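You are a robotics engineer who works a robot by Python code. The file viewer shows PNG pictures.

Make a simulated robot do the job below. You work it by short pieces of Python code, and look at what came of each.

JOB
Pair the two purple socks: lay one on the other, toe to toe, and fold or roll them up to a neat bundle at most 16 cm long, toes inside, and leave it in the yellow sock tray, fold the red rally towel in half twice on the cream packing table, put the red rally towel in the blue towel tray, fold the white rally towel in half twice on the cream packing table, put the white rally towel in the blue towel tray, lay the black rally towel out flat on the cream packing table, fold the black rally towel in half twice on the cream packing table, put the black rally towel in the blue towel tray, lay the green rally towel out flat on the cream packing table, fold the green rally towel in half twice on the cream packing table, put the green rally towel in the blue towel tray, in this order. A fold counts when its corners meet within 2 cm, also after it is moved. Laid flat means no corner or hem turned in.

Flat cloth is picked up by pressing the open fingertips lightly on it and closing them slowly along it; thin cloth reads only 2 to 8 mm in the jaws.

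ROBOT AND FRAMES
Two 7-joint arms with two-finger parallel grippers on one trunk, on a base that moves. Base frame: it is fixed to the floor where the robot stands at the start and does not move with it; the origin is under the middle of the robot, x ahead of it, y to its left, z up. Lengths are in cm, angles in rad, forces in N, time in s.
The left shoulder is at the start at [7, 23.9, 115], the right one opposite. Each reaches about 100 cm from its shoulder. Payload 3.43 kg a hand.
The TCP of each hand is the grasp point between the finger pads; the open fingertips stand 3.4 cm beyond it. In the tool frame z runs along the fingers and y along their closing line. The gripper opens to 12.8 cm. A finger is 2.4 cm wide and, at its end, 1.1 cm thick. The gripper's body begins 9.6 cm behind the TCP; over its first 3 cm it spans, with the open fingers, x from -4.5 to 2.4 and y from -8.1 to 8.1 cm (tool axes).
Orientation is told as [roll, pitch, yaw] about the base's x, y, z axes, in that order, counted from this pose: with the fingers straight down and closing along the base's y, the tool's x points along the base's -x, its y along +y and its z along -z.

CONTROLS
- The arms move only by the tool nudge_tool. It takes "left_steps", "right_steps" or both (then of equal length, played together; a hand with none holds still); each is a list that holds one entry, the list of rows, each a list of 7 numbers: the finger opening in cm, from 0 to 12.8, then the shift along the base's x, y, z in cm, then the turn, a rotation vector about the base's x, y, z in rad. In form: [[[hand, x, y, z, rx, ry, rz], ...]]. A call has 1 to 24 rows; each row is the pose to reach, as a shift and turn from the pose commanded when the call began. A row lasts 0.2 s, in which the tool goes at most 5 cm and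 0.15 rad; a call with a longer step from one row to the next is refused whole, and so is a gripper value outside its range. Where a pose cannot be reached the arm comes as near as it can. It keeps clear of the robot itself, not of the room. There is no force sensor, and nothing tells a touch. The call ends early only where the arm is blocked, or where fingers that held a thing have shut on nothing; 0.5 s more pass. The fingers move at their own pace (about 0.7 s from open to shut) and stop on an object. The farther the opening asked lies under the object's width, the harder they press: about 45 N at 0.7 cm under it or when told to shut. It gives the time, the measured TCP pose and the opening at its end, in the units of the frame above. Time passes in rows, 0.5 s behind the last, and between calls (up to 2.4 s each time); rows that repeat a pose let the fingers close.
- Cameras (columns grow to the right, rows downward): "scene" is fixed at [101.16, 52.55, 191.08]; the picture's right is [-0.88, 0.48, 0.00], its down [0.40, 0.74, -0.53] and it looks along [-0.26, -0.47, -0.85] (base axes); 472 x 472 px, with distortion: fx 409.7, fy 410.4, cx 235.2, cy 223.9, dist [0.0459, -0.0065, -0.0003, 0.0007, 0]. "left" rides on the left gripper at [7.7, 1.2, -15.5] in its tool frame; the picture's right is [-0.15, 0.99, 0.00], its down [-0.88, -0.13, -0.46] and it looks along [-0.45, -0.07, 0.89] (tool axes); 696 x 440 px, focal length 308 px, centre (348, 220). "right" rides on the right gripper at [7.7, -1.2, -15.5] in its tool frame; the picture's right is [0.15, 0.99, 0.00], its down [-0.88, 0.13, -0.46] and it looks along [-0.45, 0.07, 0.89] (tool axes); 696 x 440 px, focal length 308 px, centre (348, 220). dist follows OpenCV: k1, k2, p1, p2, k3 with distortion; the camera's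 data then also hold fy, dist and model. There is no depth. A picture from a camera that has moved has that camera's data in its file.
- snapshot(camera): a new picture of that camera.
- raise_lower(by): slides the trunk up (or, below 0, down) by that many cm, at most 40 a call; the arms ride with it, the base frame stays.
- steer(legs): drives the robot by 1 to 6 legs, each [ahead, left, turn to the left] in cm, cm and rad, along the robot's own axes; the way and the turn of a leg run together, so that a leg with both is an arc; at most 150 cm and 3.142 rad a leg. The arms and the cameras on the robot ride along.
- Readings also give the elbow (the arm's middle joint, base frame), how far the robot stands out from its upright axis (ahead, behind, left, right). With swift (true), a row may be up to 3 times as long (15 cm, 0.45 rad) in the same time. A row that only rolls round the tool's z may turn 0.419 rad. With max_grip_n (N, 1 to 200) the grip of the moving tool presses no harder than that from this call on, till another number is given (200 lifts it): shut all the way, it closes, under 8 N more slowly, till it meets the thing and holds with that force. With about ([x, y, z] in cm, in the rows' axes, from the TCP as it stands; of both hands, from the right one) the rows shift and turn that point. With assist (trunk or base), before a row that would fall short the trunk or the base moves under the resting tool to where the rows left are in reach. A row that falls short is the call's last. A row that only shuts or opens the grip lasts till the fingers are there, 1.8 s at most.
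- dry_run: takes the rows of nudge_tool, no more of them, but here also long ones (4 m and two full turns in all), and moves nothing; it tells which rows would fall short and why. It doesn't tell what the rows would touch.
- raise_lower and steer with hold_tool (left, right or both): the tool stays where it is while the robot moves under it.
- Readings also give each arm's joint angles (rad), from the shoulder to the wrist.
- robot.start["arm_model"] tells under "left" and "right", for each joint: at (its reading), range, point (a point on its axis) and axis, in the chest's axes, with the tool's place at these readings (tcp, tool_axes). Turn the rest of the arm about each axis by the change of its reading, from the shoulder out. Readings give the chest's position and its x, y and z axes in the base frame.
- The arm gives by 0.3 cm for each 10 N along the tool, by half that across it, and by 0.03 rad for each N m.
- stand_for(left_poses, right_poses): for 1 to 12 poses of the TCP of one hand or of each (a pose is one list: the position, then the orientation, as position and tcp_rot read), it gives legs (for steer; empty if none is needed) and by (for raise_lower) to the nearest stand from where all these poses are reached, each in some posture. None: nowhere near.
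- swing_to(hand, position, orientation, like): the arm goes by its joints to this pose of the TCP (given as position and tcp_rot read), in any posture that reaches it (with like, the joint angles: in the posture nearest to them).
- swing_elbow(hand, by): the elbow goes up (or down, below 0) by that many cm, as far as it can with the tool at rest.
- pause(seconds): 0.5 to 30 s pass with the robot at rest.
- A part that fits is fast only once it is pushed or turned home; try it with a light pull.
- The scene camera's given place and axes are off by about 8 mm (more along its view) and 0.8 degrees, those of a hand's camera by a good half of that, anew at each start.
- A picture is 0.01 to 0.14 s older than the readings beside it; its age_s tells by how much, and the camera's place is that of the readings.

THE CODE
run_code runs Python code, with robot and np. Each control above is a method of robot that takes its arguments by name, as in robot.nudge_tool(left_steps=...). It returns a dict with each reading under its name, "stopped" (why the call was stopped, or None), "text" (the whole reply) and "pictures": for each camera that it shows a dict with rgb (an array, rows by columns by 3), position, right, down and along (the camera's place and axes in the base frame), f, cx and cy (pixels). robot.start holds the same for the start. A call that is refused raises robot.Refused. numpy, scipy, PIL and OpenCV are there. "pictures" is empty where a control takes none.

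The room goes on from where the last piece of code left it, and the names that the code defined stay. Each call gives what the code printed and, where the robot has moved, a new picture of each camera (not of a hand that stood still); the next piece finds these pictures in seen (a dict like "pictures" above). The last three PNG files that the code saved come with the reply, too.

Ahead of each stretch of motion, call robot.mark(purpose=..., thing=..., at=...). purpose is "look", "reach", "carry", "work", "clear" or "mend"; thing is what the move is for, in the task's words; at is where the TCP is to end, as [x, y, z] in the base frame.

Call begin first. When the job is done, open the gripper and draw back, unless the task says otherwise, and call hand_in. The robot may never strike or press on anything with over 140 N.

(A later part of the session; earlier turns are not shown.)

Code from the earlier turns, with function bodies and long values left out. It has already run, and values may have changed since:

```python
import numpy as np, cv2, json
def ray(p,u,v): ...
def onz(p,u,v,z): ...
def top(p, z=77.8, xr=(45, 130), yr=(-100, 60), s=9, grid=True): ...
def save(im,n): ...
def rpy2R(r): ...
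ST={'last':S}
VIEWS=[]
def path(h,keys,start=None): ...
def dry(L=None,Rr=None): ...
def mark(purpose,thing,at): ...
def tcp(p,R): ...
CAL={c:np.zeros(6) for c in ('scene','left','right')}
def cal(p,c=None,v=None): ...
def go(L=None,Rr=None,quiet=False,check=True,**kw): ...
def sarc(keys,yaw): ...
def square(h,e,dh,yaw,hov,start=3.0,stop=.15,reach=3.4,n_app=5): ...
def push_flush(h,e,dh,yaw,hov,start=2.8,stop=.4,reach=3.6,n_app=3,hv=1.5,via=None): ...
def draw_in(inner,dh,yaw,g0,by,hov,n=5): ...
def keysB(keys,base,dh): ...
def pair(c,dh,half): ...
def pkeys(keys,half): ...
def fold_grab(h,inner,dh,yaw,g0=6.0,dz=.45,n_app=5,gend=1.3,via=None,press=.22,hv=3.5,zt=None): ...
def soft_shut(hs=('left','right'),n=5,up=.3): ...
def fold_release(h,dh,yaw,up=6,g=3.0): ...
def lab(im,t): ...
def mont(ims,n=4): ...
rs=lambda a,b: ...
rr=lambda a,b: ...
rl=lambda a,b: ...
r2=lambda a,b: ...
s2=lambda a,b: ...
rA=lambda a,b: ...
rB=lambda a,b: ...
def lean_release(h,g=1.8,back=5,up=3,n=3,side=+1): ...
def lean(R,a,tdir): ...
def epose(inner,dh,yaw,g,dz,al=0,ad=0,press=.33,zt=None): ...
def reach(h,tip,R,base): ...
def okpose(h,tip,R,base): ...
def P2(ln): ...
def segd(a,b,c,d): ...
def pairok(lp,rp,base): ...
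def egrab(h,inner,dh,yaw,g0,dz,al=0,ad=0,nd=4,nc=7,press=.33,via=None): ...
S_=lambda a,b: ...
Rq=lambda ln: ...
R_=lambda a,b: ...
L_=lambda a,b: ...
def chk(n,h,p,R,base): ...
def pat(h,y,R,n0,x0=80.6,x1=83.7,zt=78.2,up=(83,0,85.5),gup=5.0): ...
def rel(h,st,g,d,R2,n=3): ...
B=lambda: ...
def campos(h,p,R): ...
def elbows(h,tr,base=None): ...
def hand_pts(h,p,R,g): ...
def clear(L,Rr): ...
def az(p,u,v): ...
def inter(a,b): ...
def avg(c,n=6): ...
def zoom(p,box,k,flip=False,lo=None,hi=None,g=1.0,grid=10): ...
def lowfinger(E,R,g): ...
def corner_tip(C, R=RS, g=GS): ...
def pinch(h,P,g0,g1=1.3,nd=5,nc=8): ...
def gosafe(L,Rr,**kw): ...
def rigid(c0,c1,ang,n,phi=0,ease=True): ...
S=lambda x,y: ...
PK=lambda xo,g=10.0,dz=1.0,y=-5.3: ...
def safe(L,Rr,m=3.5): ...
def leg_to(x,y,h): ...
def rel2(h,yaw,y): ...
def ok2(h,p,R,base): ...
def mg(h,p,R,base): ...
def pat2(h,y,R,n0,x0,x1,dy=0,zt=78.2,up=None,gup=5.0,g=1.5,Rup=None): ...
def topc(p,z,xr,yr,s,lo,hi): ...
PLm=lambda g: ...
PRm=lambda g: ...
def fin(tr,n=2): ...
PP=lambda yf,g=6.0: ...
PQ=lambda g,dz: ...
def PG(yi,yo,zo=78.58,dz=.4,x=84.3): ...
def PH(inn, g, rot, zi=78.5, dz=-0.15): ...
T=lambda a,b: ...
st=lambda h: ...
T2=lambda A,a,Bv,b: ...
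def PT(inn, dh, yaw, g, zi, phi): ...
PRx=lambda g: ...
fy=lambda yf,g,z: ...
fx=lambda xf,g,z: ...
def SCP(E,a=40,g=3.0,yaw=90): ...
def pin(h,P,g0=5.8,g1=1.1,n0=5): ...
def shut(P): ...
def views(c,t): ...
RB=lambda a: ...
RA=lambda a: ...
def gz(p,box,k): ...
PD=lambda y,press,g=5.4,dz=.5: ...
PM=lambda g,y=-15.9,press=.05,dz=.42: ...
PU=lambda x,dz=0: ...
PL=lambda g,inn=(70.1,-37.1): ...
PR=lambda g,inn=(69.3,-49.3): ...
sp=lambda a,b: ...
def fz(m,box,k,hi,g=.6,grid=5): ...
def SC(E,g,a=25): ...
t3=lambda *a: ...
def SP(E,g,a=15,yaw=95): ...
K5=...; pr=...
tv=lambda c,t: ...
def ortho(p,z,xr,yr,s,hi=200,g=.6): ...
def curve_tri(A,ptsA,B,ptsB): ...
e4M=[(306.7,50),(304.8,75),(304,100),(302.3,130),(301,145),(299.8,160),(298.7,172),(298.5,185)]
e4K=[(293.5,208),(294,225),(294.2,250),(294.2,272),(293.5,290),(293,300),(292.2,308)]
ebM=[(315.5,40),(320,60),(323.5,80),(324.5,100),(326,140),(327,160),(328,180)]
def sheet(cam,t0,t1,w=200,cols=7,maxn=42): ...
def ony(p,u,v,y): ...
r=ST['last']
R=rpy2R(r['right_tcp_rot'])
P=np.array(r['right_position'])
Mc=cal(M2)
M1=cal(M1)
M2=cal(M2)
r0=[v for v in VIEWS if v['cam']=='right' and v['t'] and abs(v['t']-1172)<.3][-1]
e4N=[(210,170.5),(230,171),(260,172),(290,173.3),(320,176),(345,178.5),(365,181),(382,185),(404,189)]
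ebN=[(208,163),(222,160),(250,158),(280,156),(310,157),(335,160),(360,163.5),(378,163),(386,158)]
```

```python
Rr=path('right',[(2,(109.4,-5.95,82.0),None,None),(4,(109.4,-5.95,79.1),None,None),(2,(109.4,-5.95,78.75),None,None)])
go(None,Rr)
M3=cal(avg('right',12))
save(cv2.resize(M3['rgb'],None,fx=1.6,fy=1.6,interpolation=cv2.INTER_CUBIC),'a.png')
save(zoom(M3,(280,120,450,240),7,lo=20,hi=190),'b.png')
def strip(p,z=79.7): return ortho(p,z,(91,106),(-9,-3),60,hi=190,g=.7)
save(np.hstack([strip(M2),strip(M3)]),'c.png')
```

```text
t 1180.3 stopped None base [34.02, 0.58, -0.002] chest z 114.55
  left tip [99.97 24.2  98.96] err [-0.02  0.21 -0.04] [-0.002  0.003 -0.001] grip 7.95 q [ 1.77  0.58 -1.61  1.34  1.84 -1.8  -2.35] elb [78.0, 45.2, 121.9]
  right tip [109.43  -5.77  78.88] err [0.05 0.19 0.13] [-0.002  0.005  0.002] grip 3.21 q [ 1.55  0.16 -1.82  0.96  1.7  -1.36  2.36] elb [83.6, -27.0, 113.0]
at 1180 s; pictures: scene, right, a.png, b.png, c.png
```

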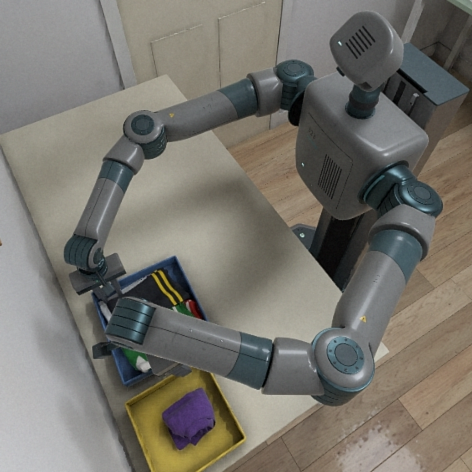

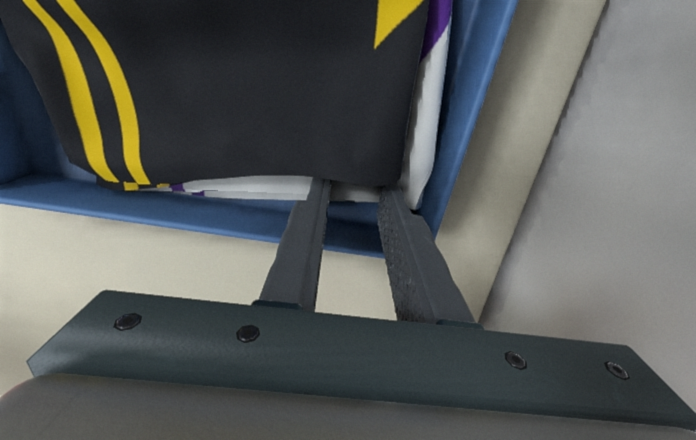

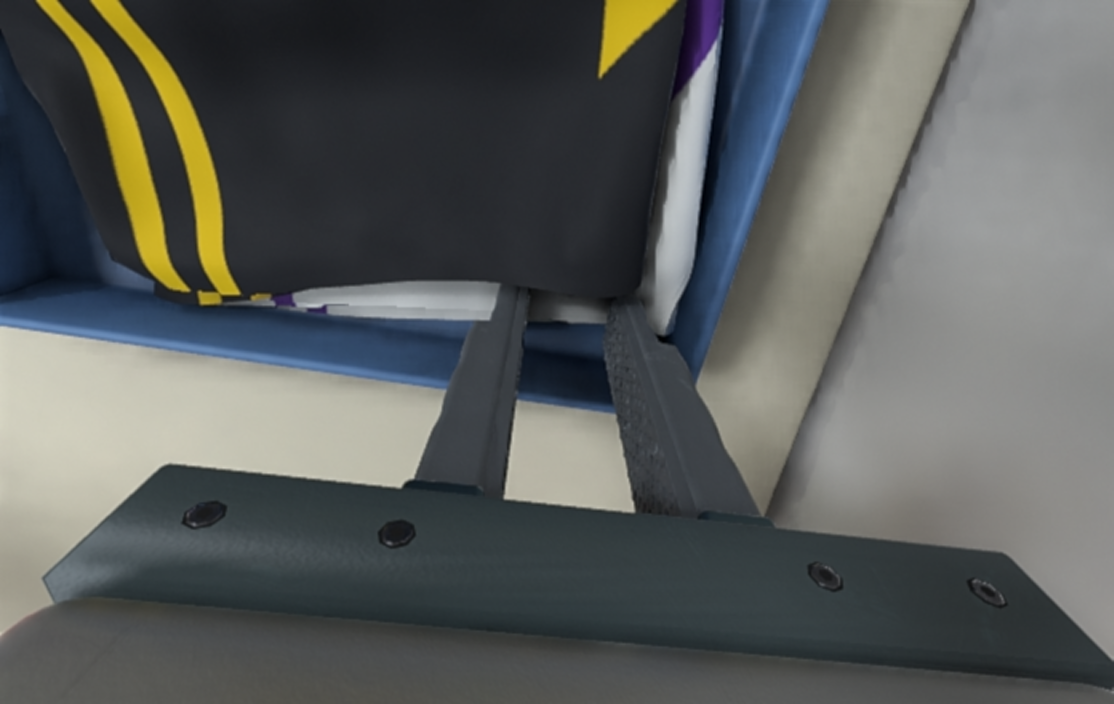

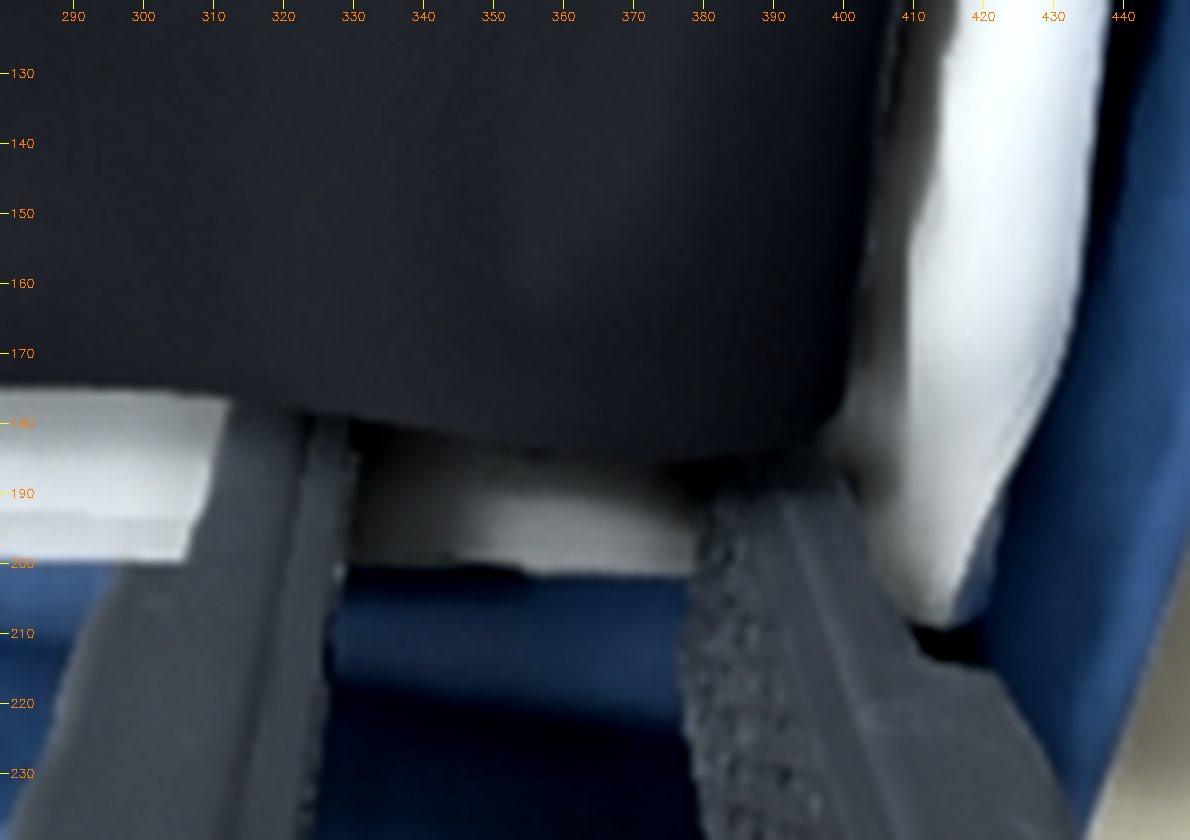

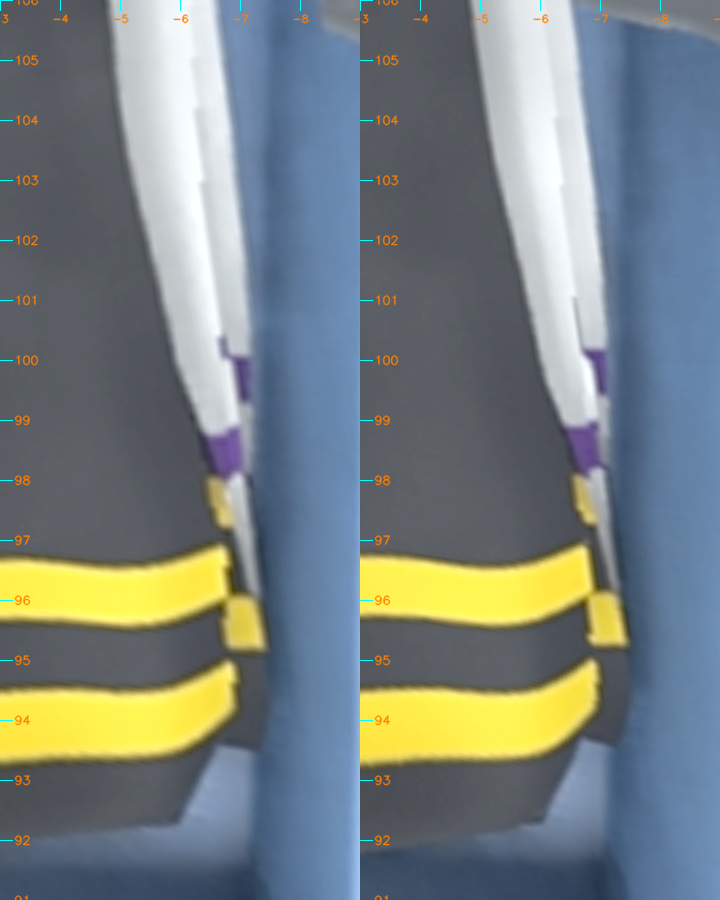

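```python
p,R,g=st('right')
go(None,[(p,R,gg) for gg in (2.85,2.5,2.15,1.8,1.8)])
M4=cal(avg('right',12))
save(zoom(M4,(280,120,450,240),7,lo=20,hi=190),'b.png')
save(np.hstack([strip(M3),strip(M4)]),'c.png')
```

```text
t 1182.1 stopped None base [34.02, 0.58, -0.002] chest z 114.55
  left tip [99.97 24.19 98.96] err [-0.02  0.2  -0.04] [-0.002  0.003 -0.001] grip 7.95 q [ 1.77  0.58 -1.61  1.34  1.84 -1.8  -2.35] elb [78.0, 45.2, 121.9]
  right tip [109.4   -5.8   78.82] err [0.01 0.15 0.07] [-0.     0.003  0.004] grip 1.74 q [ 1.55  0.16 -1.82  0.97  1.7  -1.36  2.36] elb [83.6, -27.1, 113.0]
at 1182 s; pictures: scene, right, b.png, c.png
```

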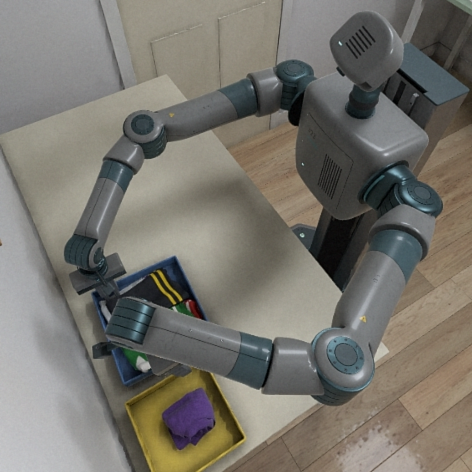

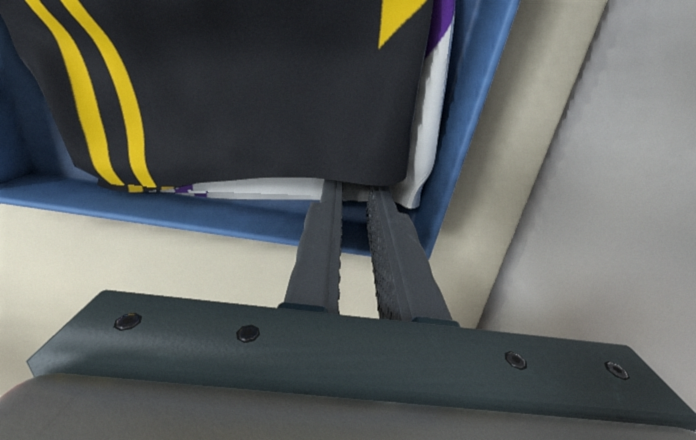

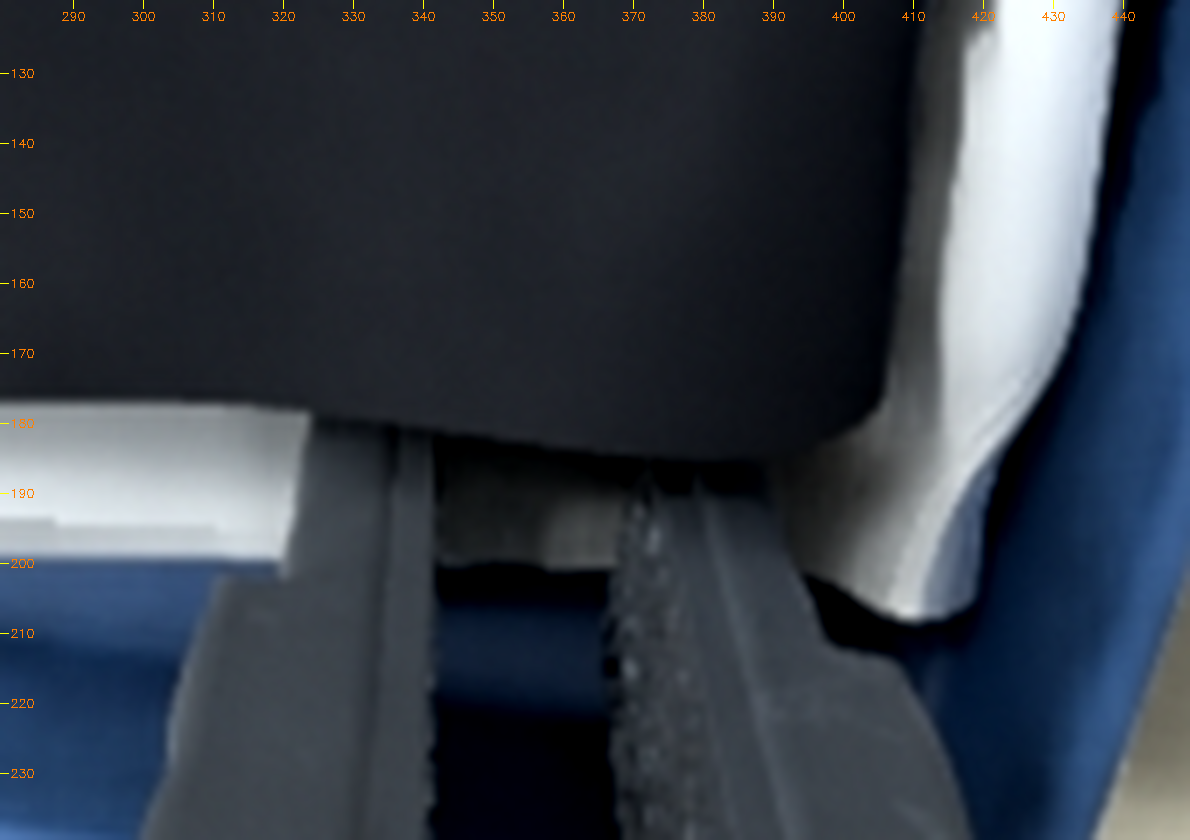

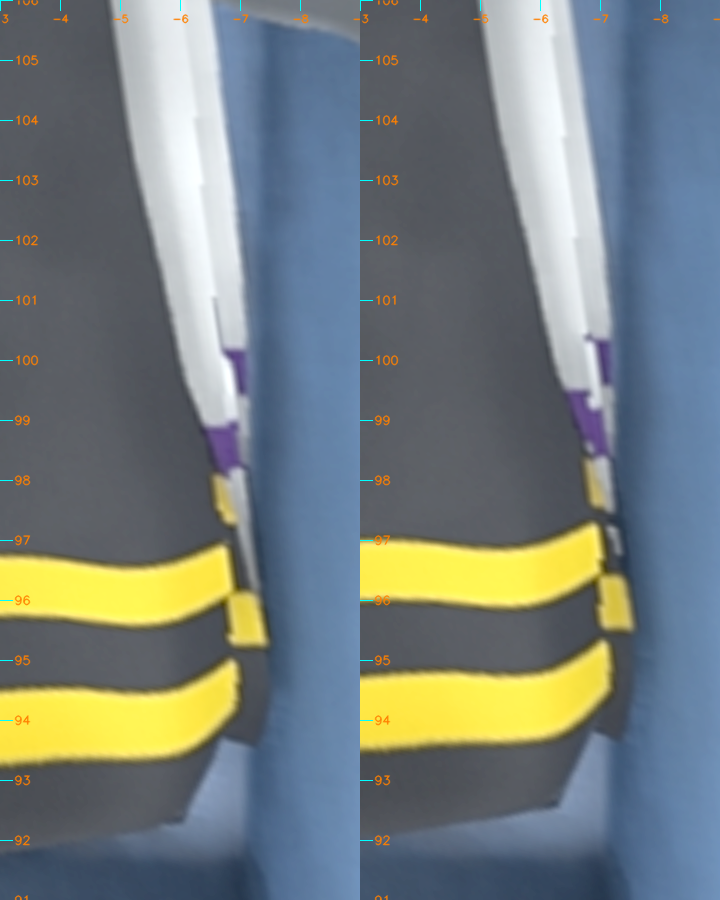

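```python
p,R,g=st('right')
go(None,[(p,R,gg) for gg in (1.4,1.0,.6,.6)])
M5=cal(avg('right',12))
save(zoom(M5,(280,120,450,240),7,lo=20,hi=190),'b.png')
save(np.hstack([strip(M3),strip(M4),strip(M5)]),'c.png')
```

```text
t 1183.8 stopped None base [34.02, 0.58, -0.002] chest z 114.55
  left tip [99.98 24.19 98.96] err [-0.01  0.2  -0.04] [-0.002  0.003 -0.001] grip 7.95 q [ 1.77  0.58 -1.61  1.34  1.84 -1.8  -2.35] elb [78.0, 45.2, 121.9]
  right tip [109.39  -5.78  78.8 ] err [0.01 0.18 0.05] [-0.004  0.005  0.004] grip 0.6 q [ 1.55  0.16 -1.82  0.97  1.7  -1.36  2.36] elb [83.6, -27.0, 113.0]
at 1184 s; pictures: scene, right, b.png, c.png
```

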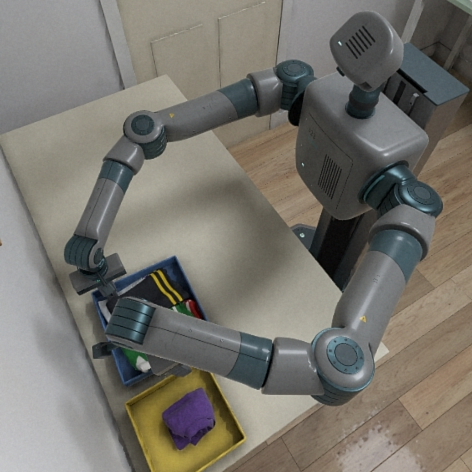

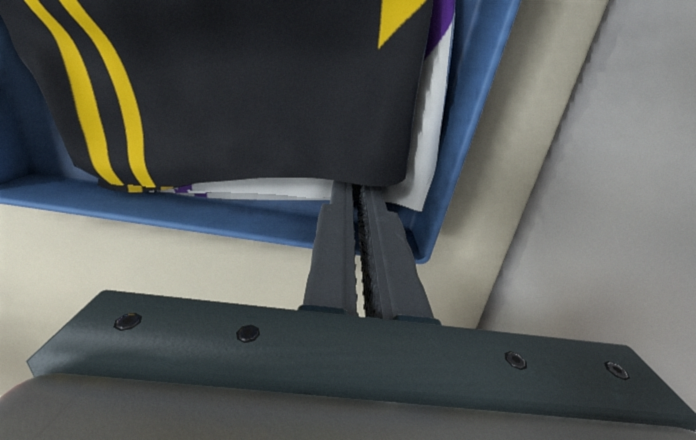

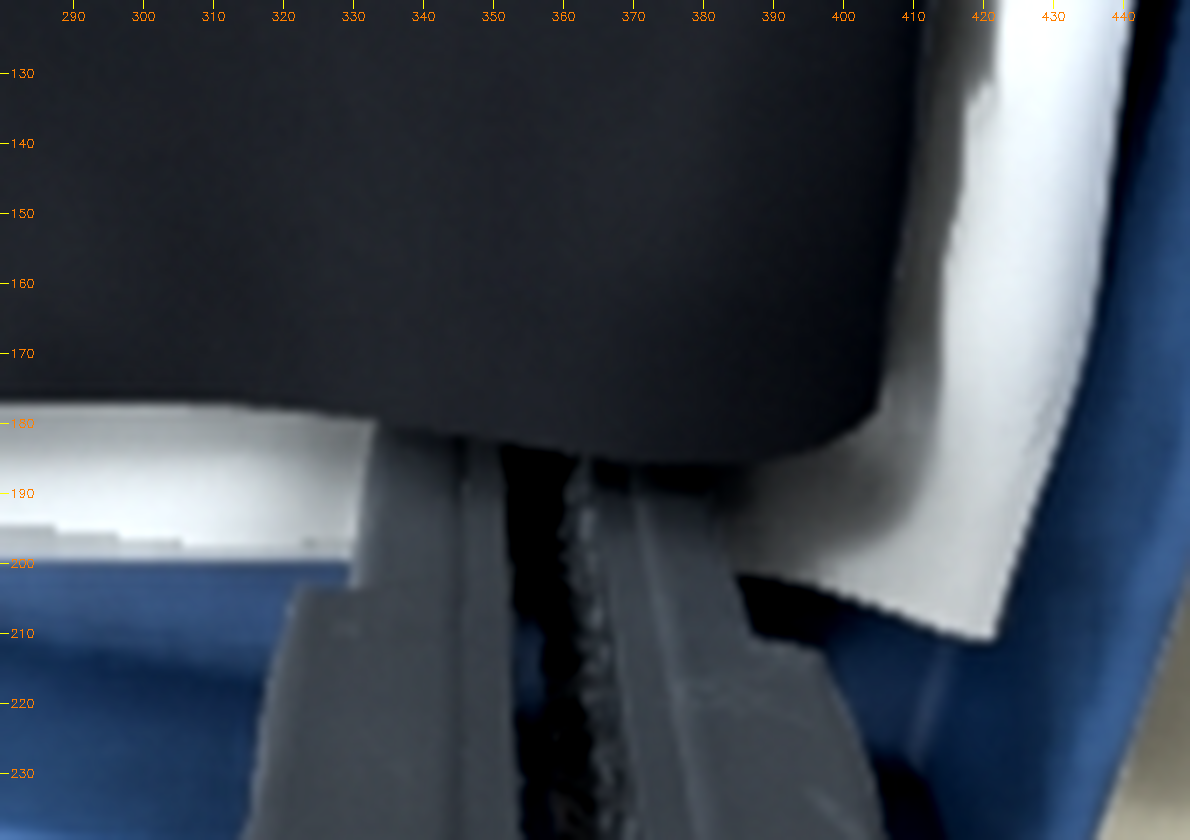

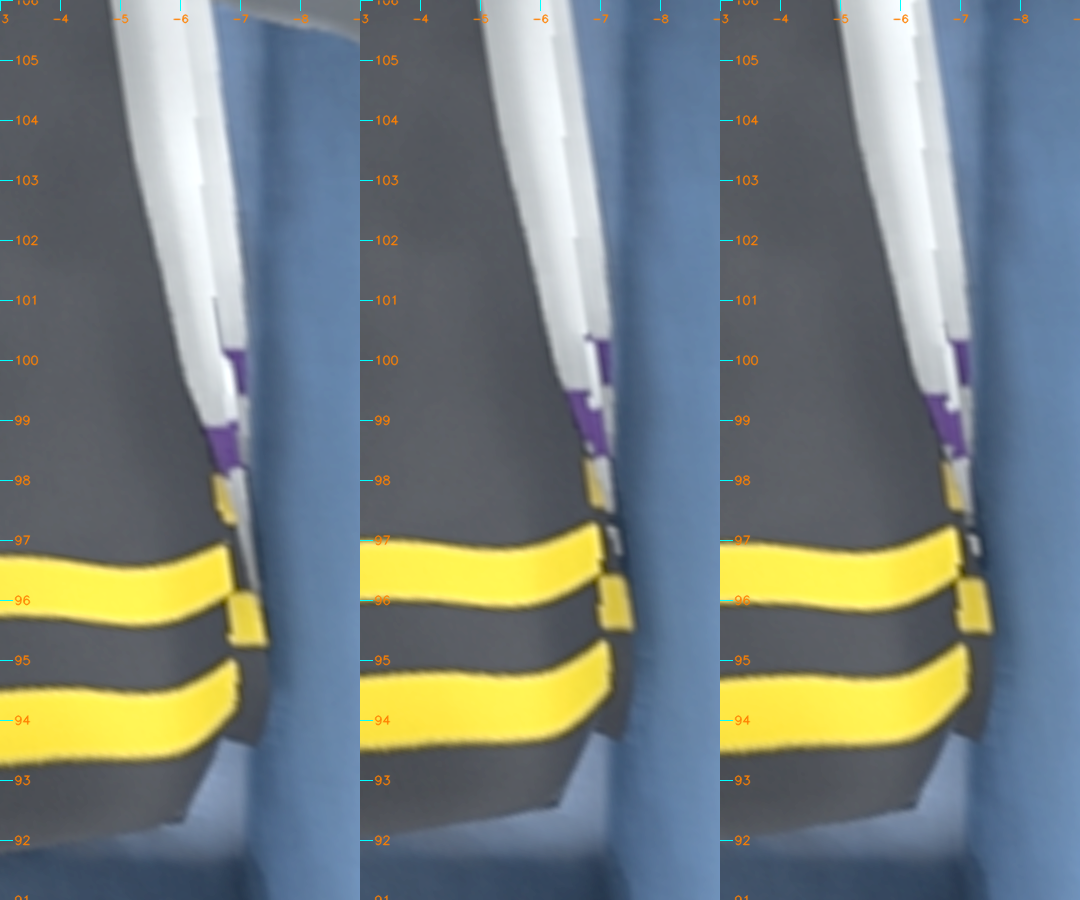

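```python
p,R,g=st('right')
go(None,[(p+d,R,g) for d in ([0,0,-.08],[.1,0,-.12],[.3,0,-.12],[.5,0,-.12],[.65,0,-.12])])
M6=cal(avg('right',12))
save(zoom(M6,(280,120,450,240),7,lo=20,hi=190),'b.png')
save(np.hstack([strip(M3),strip(M5),strip(M6)]),'c.png')
```

```text
t 1185.5 stopped None base [34.02, 0.58, -0.002] chest z 114.55
  left tip [99.95 24.2  98.96] err [-0.04  0.21 -0.04] [-0.002  0.003 -0.001] grip 7.95 q [ 1.77  0.58 -1.61  1.34  1.84 -1.8  -2.35] elb [78.0, 45.2, 121.9]
  right tip [110.    -5.76  78.78] err [-0.03  0.2   0.15] [-0.002  0.007  0.005] grip 0.6 q [ 1.54  0.14 -1.81  0.92  1.7  -1.36  2.33] elb [83.6, -26.3, 112.7]
at 1191 s; pictures: scene, right, b.png, c.png
```

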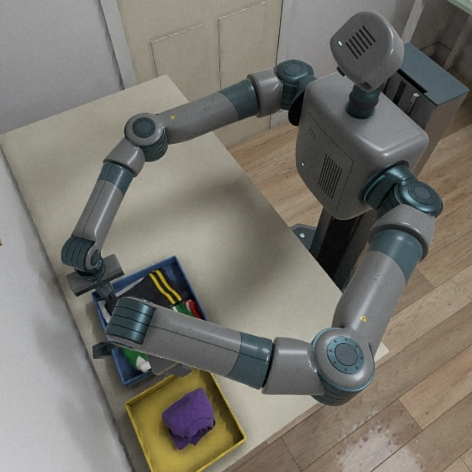

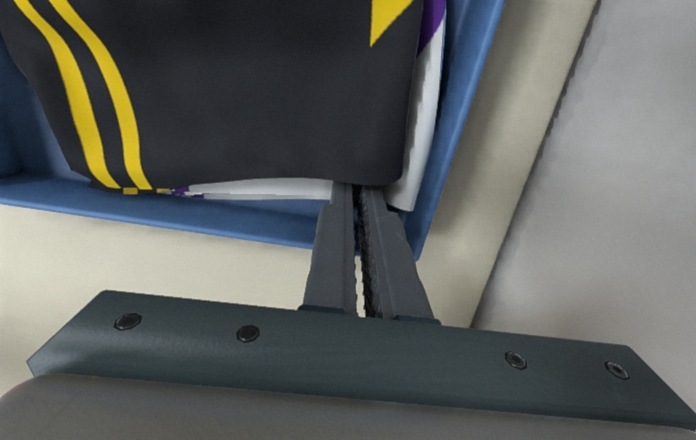

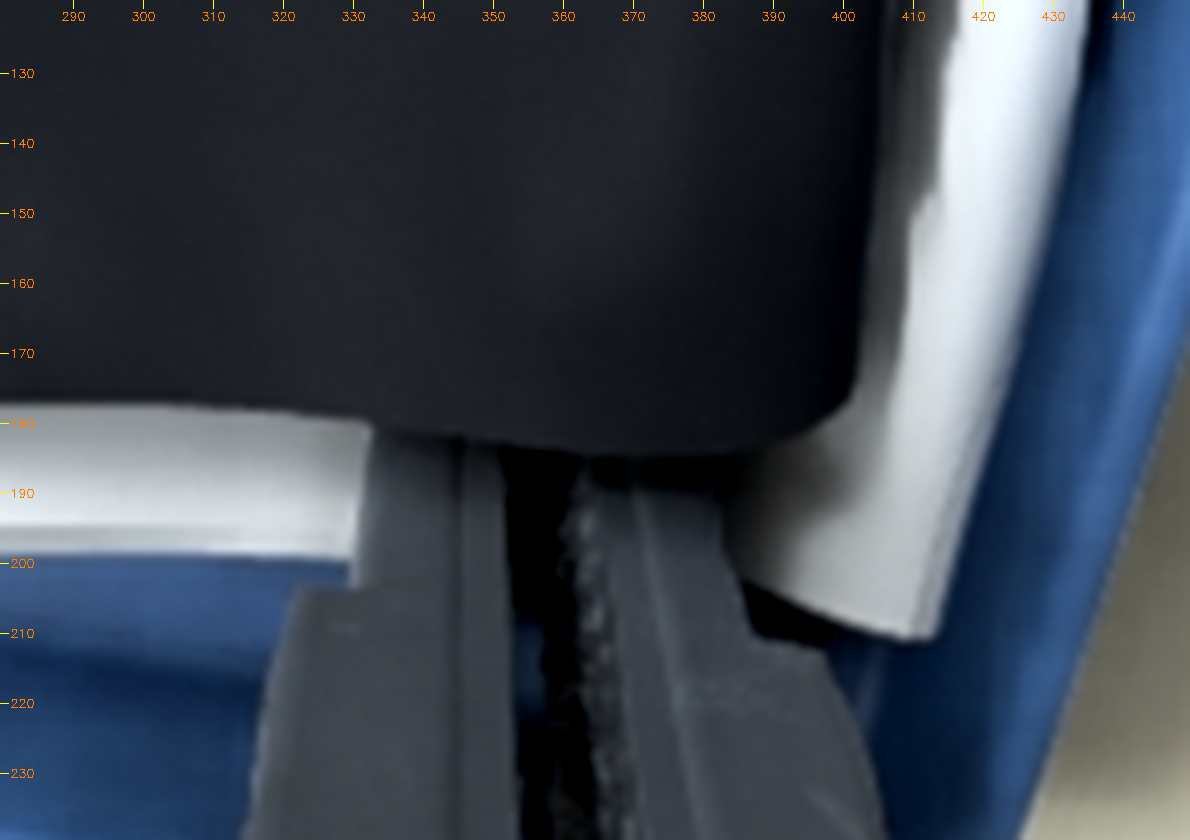

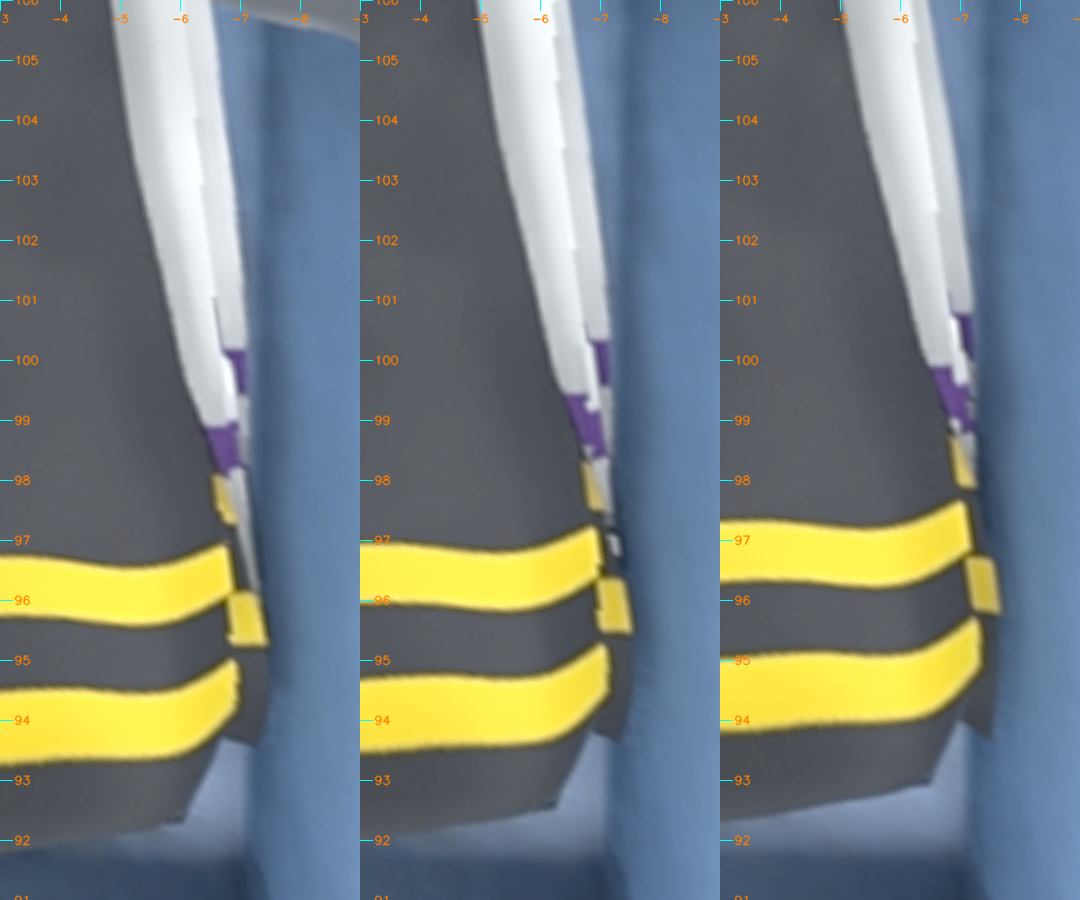

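```python
p,R,g=st('right')
Rr=path('right',[(3,p+[0,0,1.0],None,.6),(2,p+[0,0,2.3],None,1.6),(3,(109.2,-6.0,84.5),None,3.5),(8,(97,-14.5,85.5),None,8)])
mark('clear','white rally towel',tcp(*Rr[-1][:2]))
go(None,Rr)
M7=cal(avg('right',20));print(np.round(M7['position'],2))
save(cv2.resize(M7['rgb'],None,fx=1.6,fy=1.6,interpolation=cv2.INTER_CUBIC),'a.png')
save(np.hstack([strip(K5),strip(M6),strip(M7)]),'c.png')
```

```text
t 1194.4 stopped None base [34.02, 0.58, -0.002] chest z 114.52
  left tip [99.99 24.13 98.97] err [-0.    0.14 -0.03] [-0.002  0.003 -0.001] grip 7.95 q [ 1.77  0.57 -1.6   1.34  1.84 -1.8  -2.35] elb [78.0, 45.2, 121.8]
  right tip [ 97.02 -14.42  85.52] err [0.03 0.07 0.02] [ 0.002  0.003 -0.002] grip 8.01 q [ 1.72  0.54 -1.85  1.68  1.68 -1.36  2.68] elb [78.9, -42.5, 119.5]
[ 95.77  -6.95 104.42]
at 1194 s; pictures: scene, right, a.png, c.png
```

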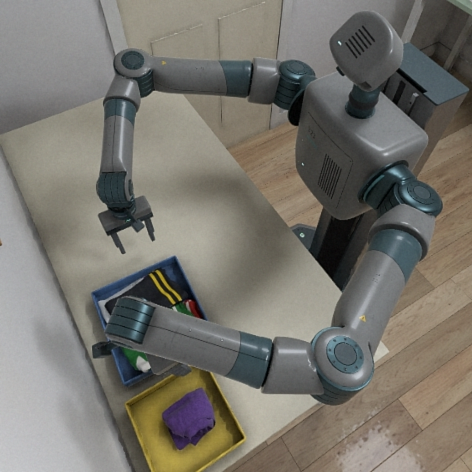

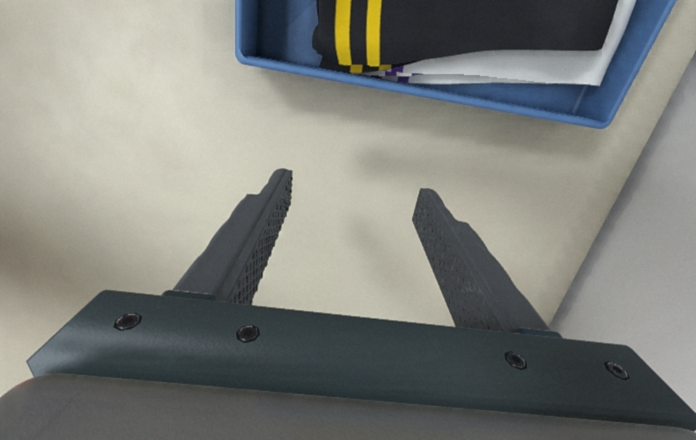

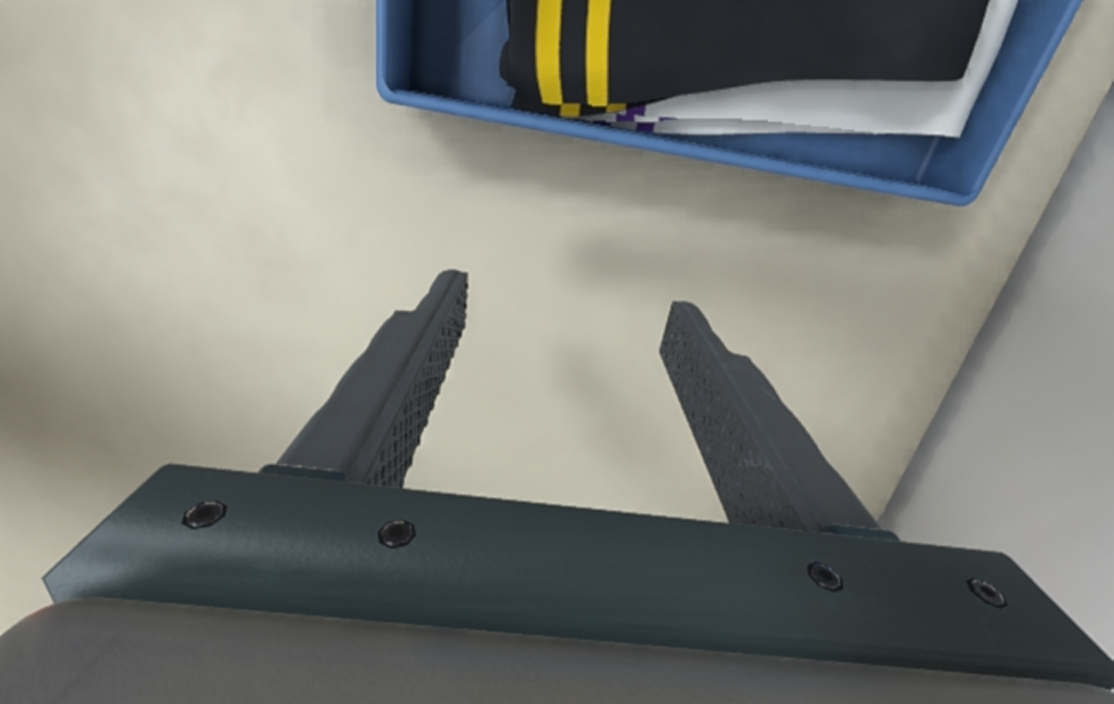

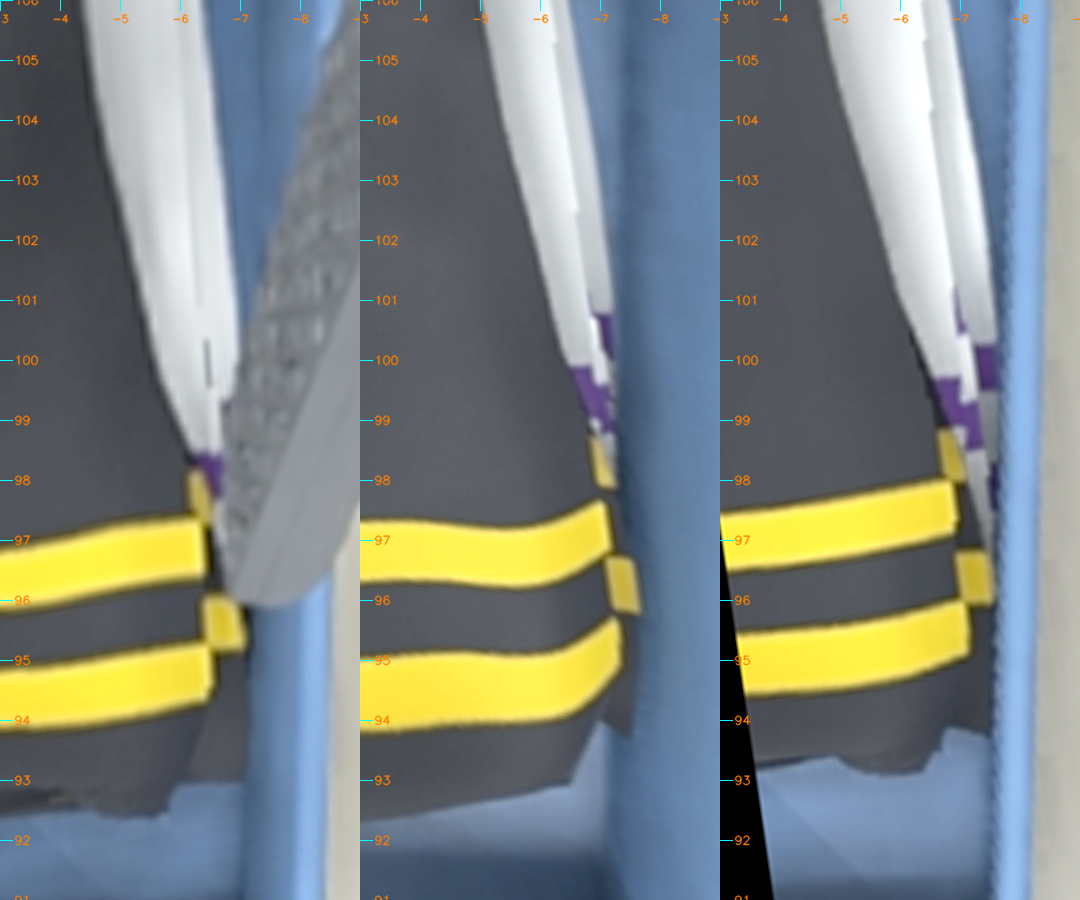

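```python
a=fz(M7['rgb'],(300,20,370,85),12,110,g=.8)
b=fz(M6['rgb'],(55,150,125,215),12,110,g=.8)
save(np.hstack([a,b]),'a.png')
save(fz(M7['rgb'],(355,50,425,90),16,200,g=.7),'b.png')
```

```text
at 1194 s; pictures: a.png, b.png
```

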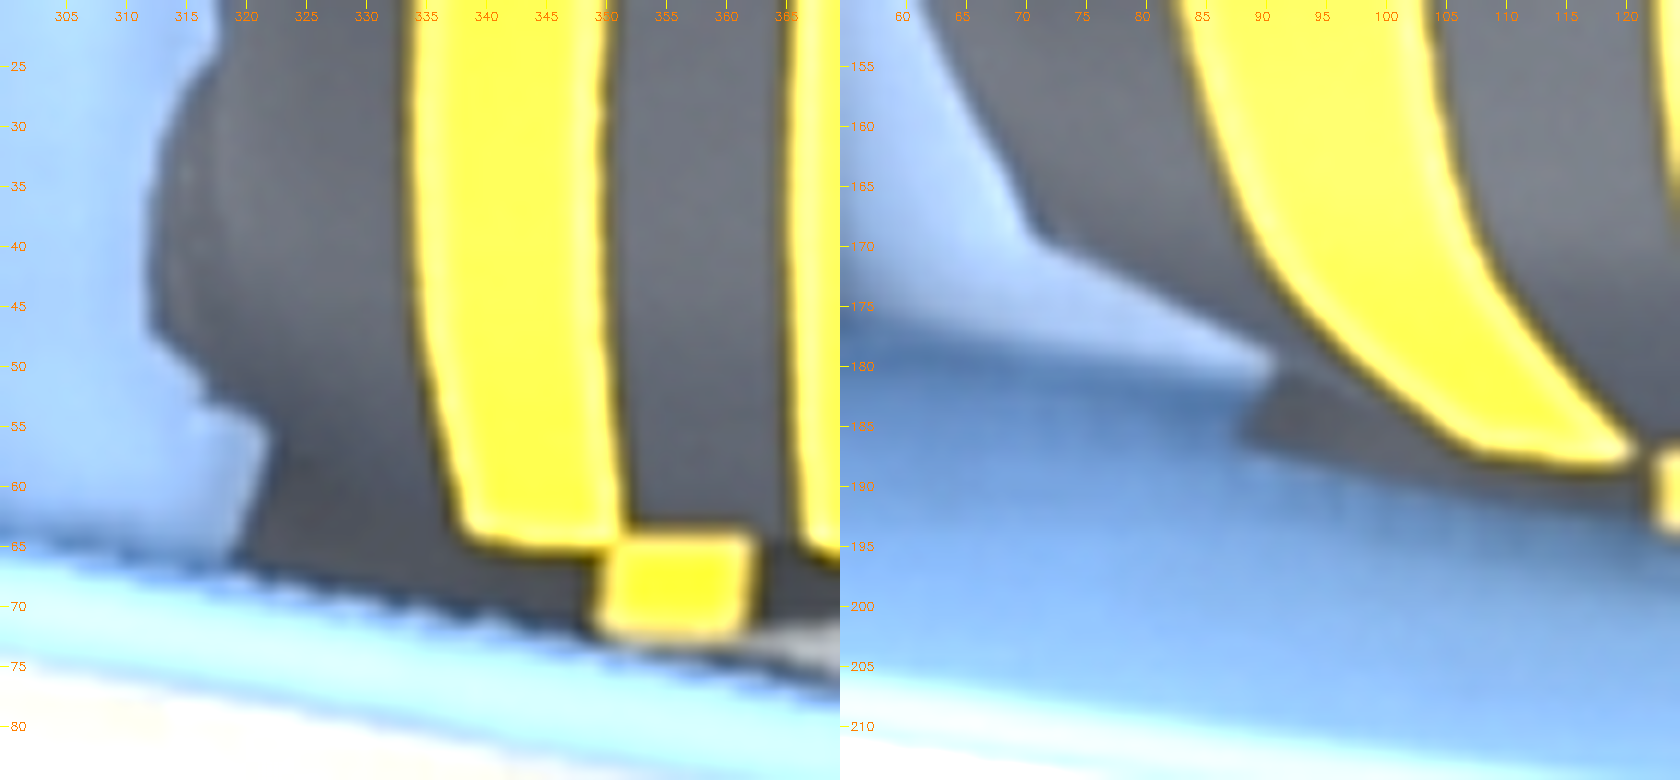

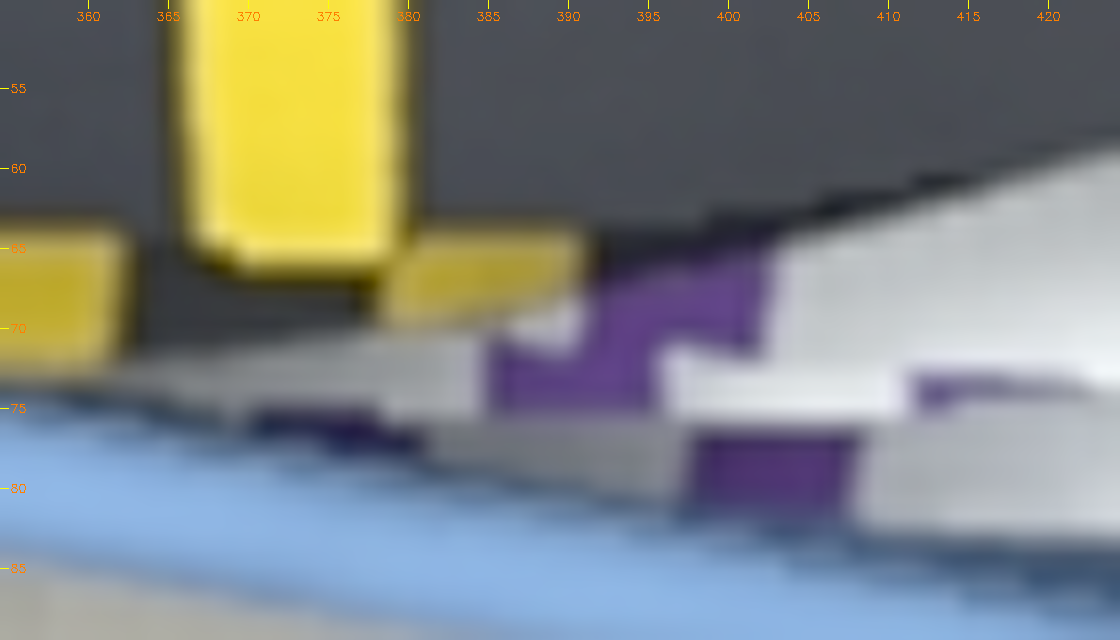

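```python
D=t3((M7,(312,47.5)),(M6,(71,169.5)));B=t3((M7,(318,67)),(M6,(87,186.5)))
print(D,B,np.linalg.norm(D[0]-B[0]))
for z in (79.1,79.7): print(z,onz(M7,316,53,z).round(2),onz(M7,318,67,z).round(2),onz(M7,312,47.5,z+.5).round(2))
print('rim',[onz(M7,u,v,82.3).round(2) for u,v in ((243,56),(318,67),(600,121))])
print('wall at B from M6',[ony(M6,87,186.5,y) for y in (-7.3,-7.5,-7.7)])
```

```text
(array([93.17, -6.38, 79.95]), array([0., 0.])) (array([93.66, -7.52, 79.7 ]), array([0.02, 0.02])) 1.2657803916951764
79.1 [93.39 -6.67 79.1 ] [93.63 -7.56 79.1 ] [93.13 -6.38 79.6 ]
79.7 [93.45 -6.68 79.7 ] [93.68 -7.54 79.7 ] [93.19 -6.39 80.2 ]
rim [array([89.13, -7.53, 82.3 ]), array([93.9 , -7.48, 82.3 ]), array([113.56,  -8.04,  82.3 ])]
wall at B from M6 [array([93.98, -7.3 , 80.09]), array([93.65, -7.5 , 79.7 ]), array([93.33, -7.7 , 79.32])]
at 1194 s; pictures: none, as the robot has not moved
```

```python
L=path('left',[(12,(77,30,102),None,9)])
Rr=path('right',[(4,(93,-17,91),None,8.5),(8,(77,-27,100),None,9)])
d=dry(L,Rr)
mark('clear','blue towel tray',tcp(*Rr[-1][:2]))
go(L,Rr)
F=cal(avg('scene',12));FL=cal(avg('left',6))
save(zoom(F,(80,245,260,472),4.6,lo=0,hi=190,grid=1000),'a.png')
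save(cv2.resize(F['rgb'],None,fx=2,fy=2,interpolation=cv2.INTER_CUBIC),'b.png')
S0=cal(dict(robot.start['pictures']['scene'],cam='scene'))
save(np.hstack([top(S0,82.3,xr=(80,125),yr=(-15,55),s=9),top(F,82.3,xr=(80,125),yr=(-15,55),s=9)]),'c.png')
```

```text
dry 12 {'left': (np.float64(2.0), 0), 'right': (np.float64(3.21), 0.0)} every row is in reach
t 1197.3 stopped None base [34.02, 0.58, -0.002] chest z 114.58
  left tip [ 77.03  30.14 101.99] err [ 0.04  0.15 -0.01] [-0.003  0.003 -0.001] grip 8.85 q [ 1.87  1.01 -1.52  2.14  2.04 -1.8  -1.95] elb [65.2, 59.3, 122.3]
  right tip [ 77.01 -26.9   99.96] err [ 0.02  0.11 -0.04] [-0.003  0.002 -0.001] grip 8.91 q [ 2.04  1.02 -1.74  2.3   1.91 -1.58  2.84] elb [63.5, -58.0, 125.6]
at 1197 s; pictures: scene, right, left, a.png, b.png, c.png
```

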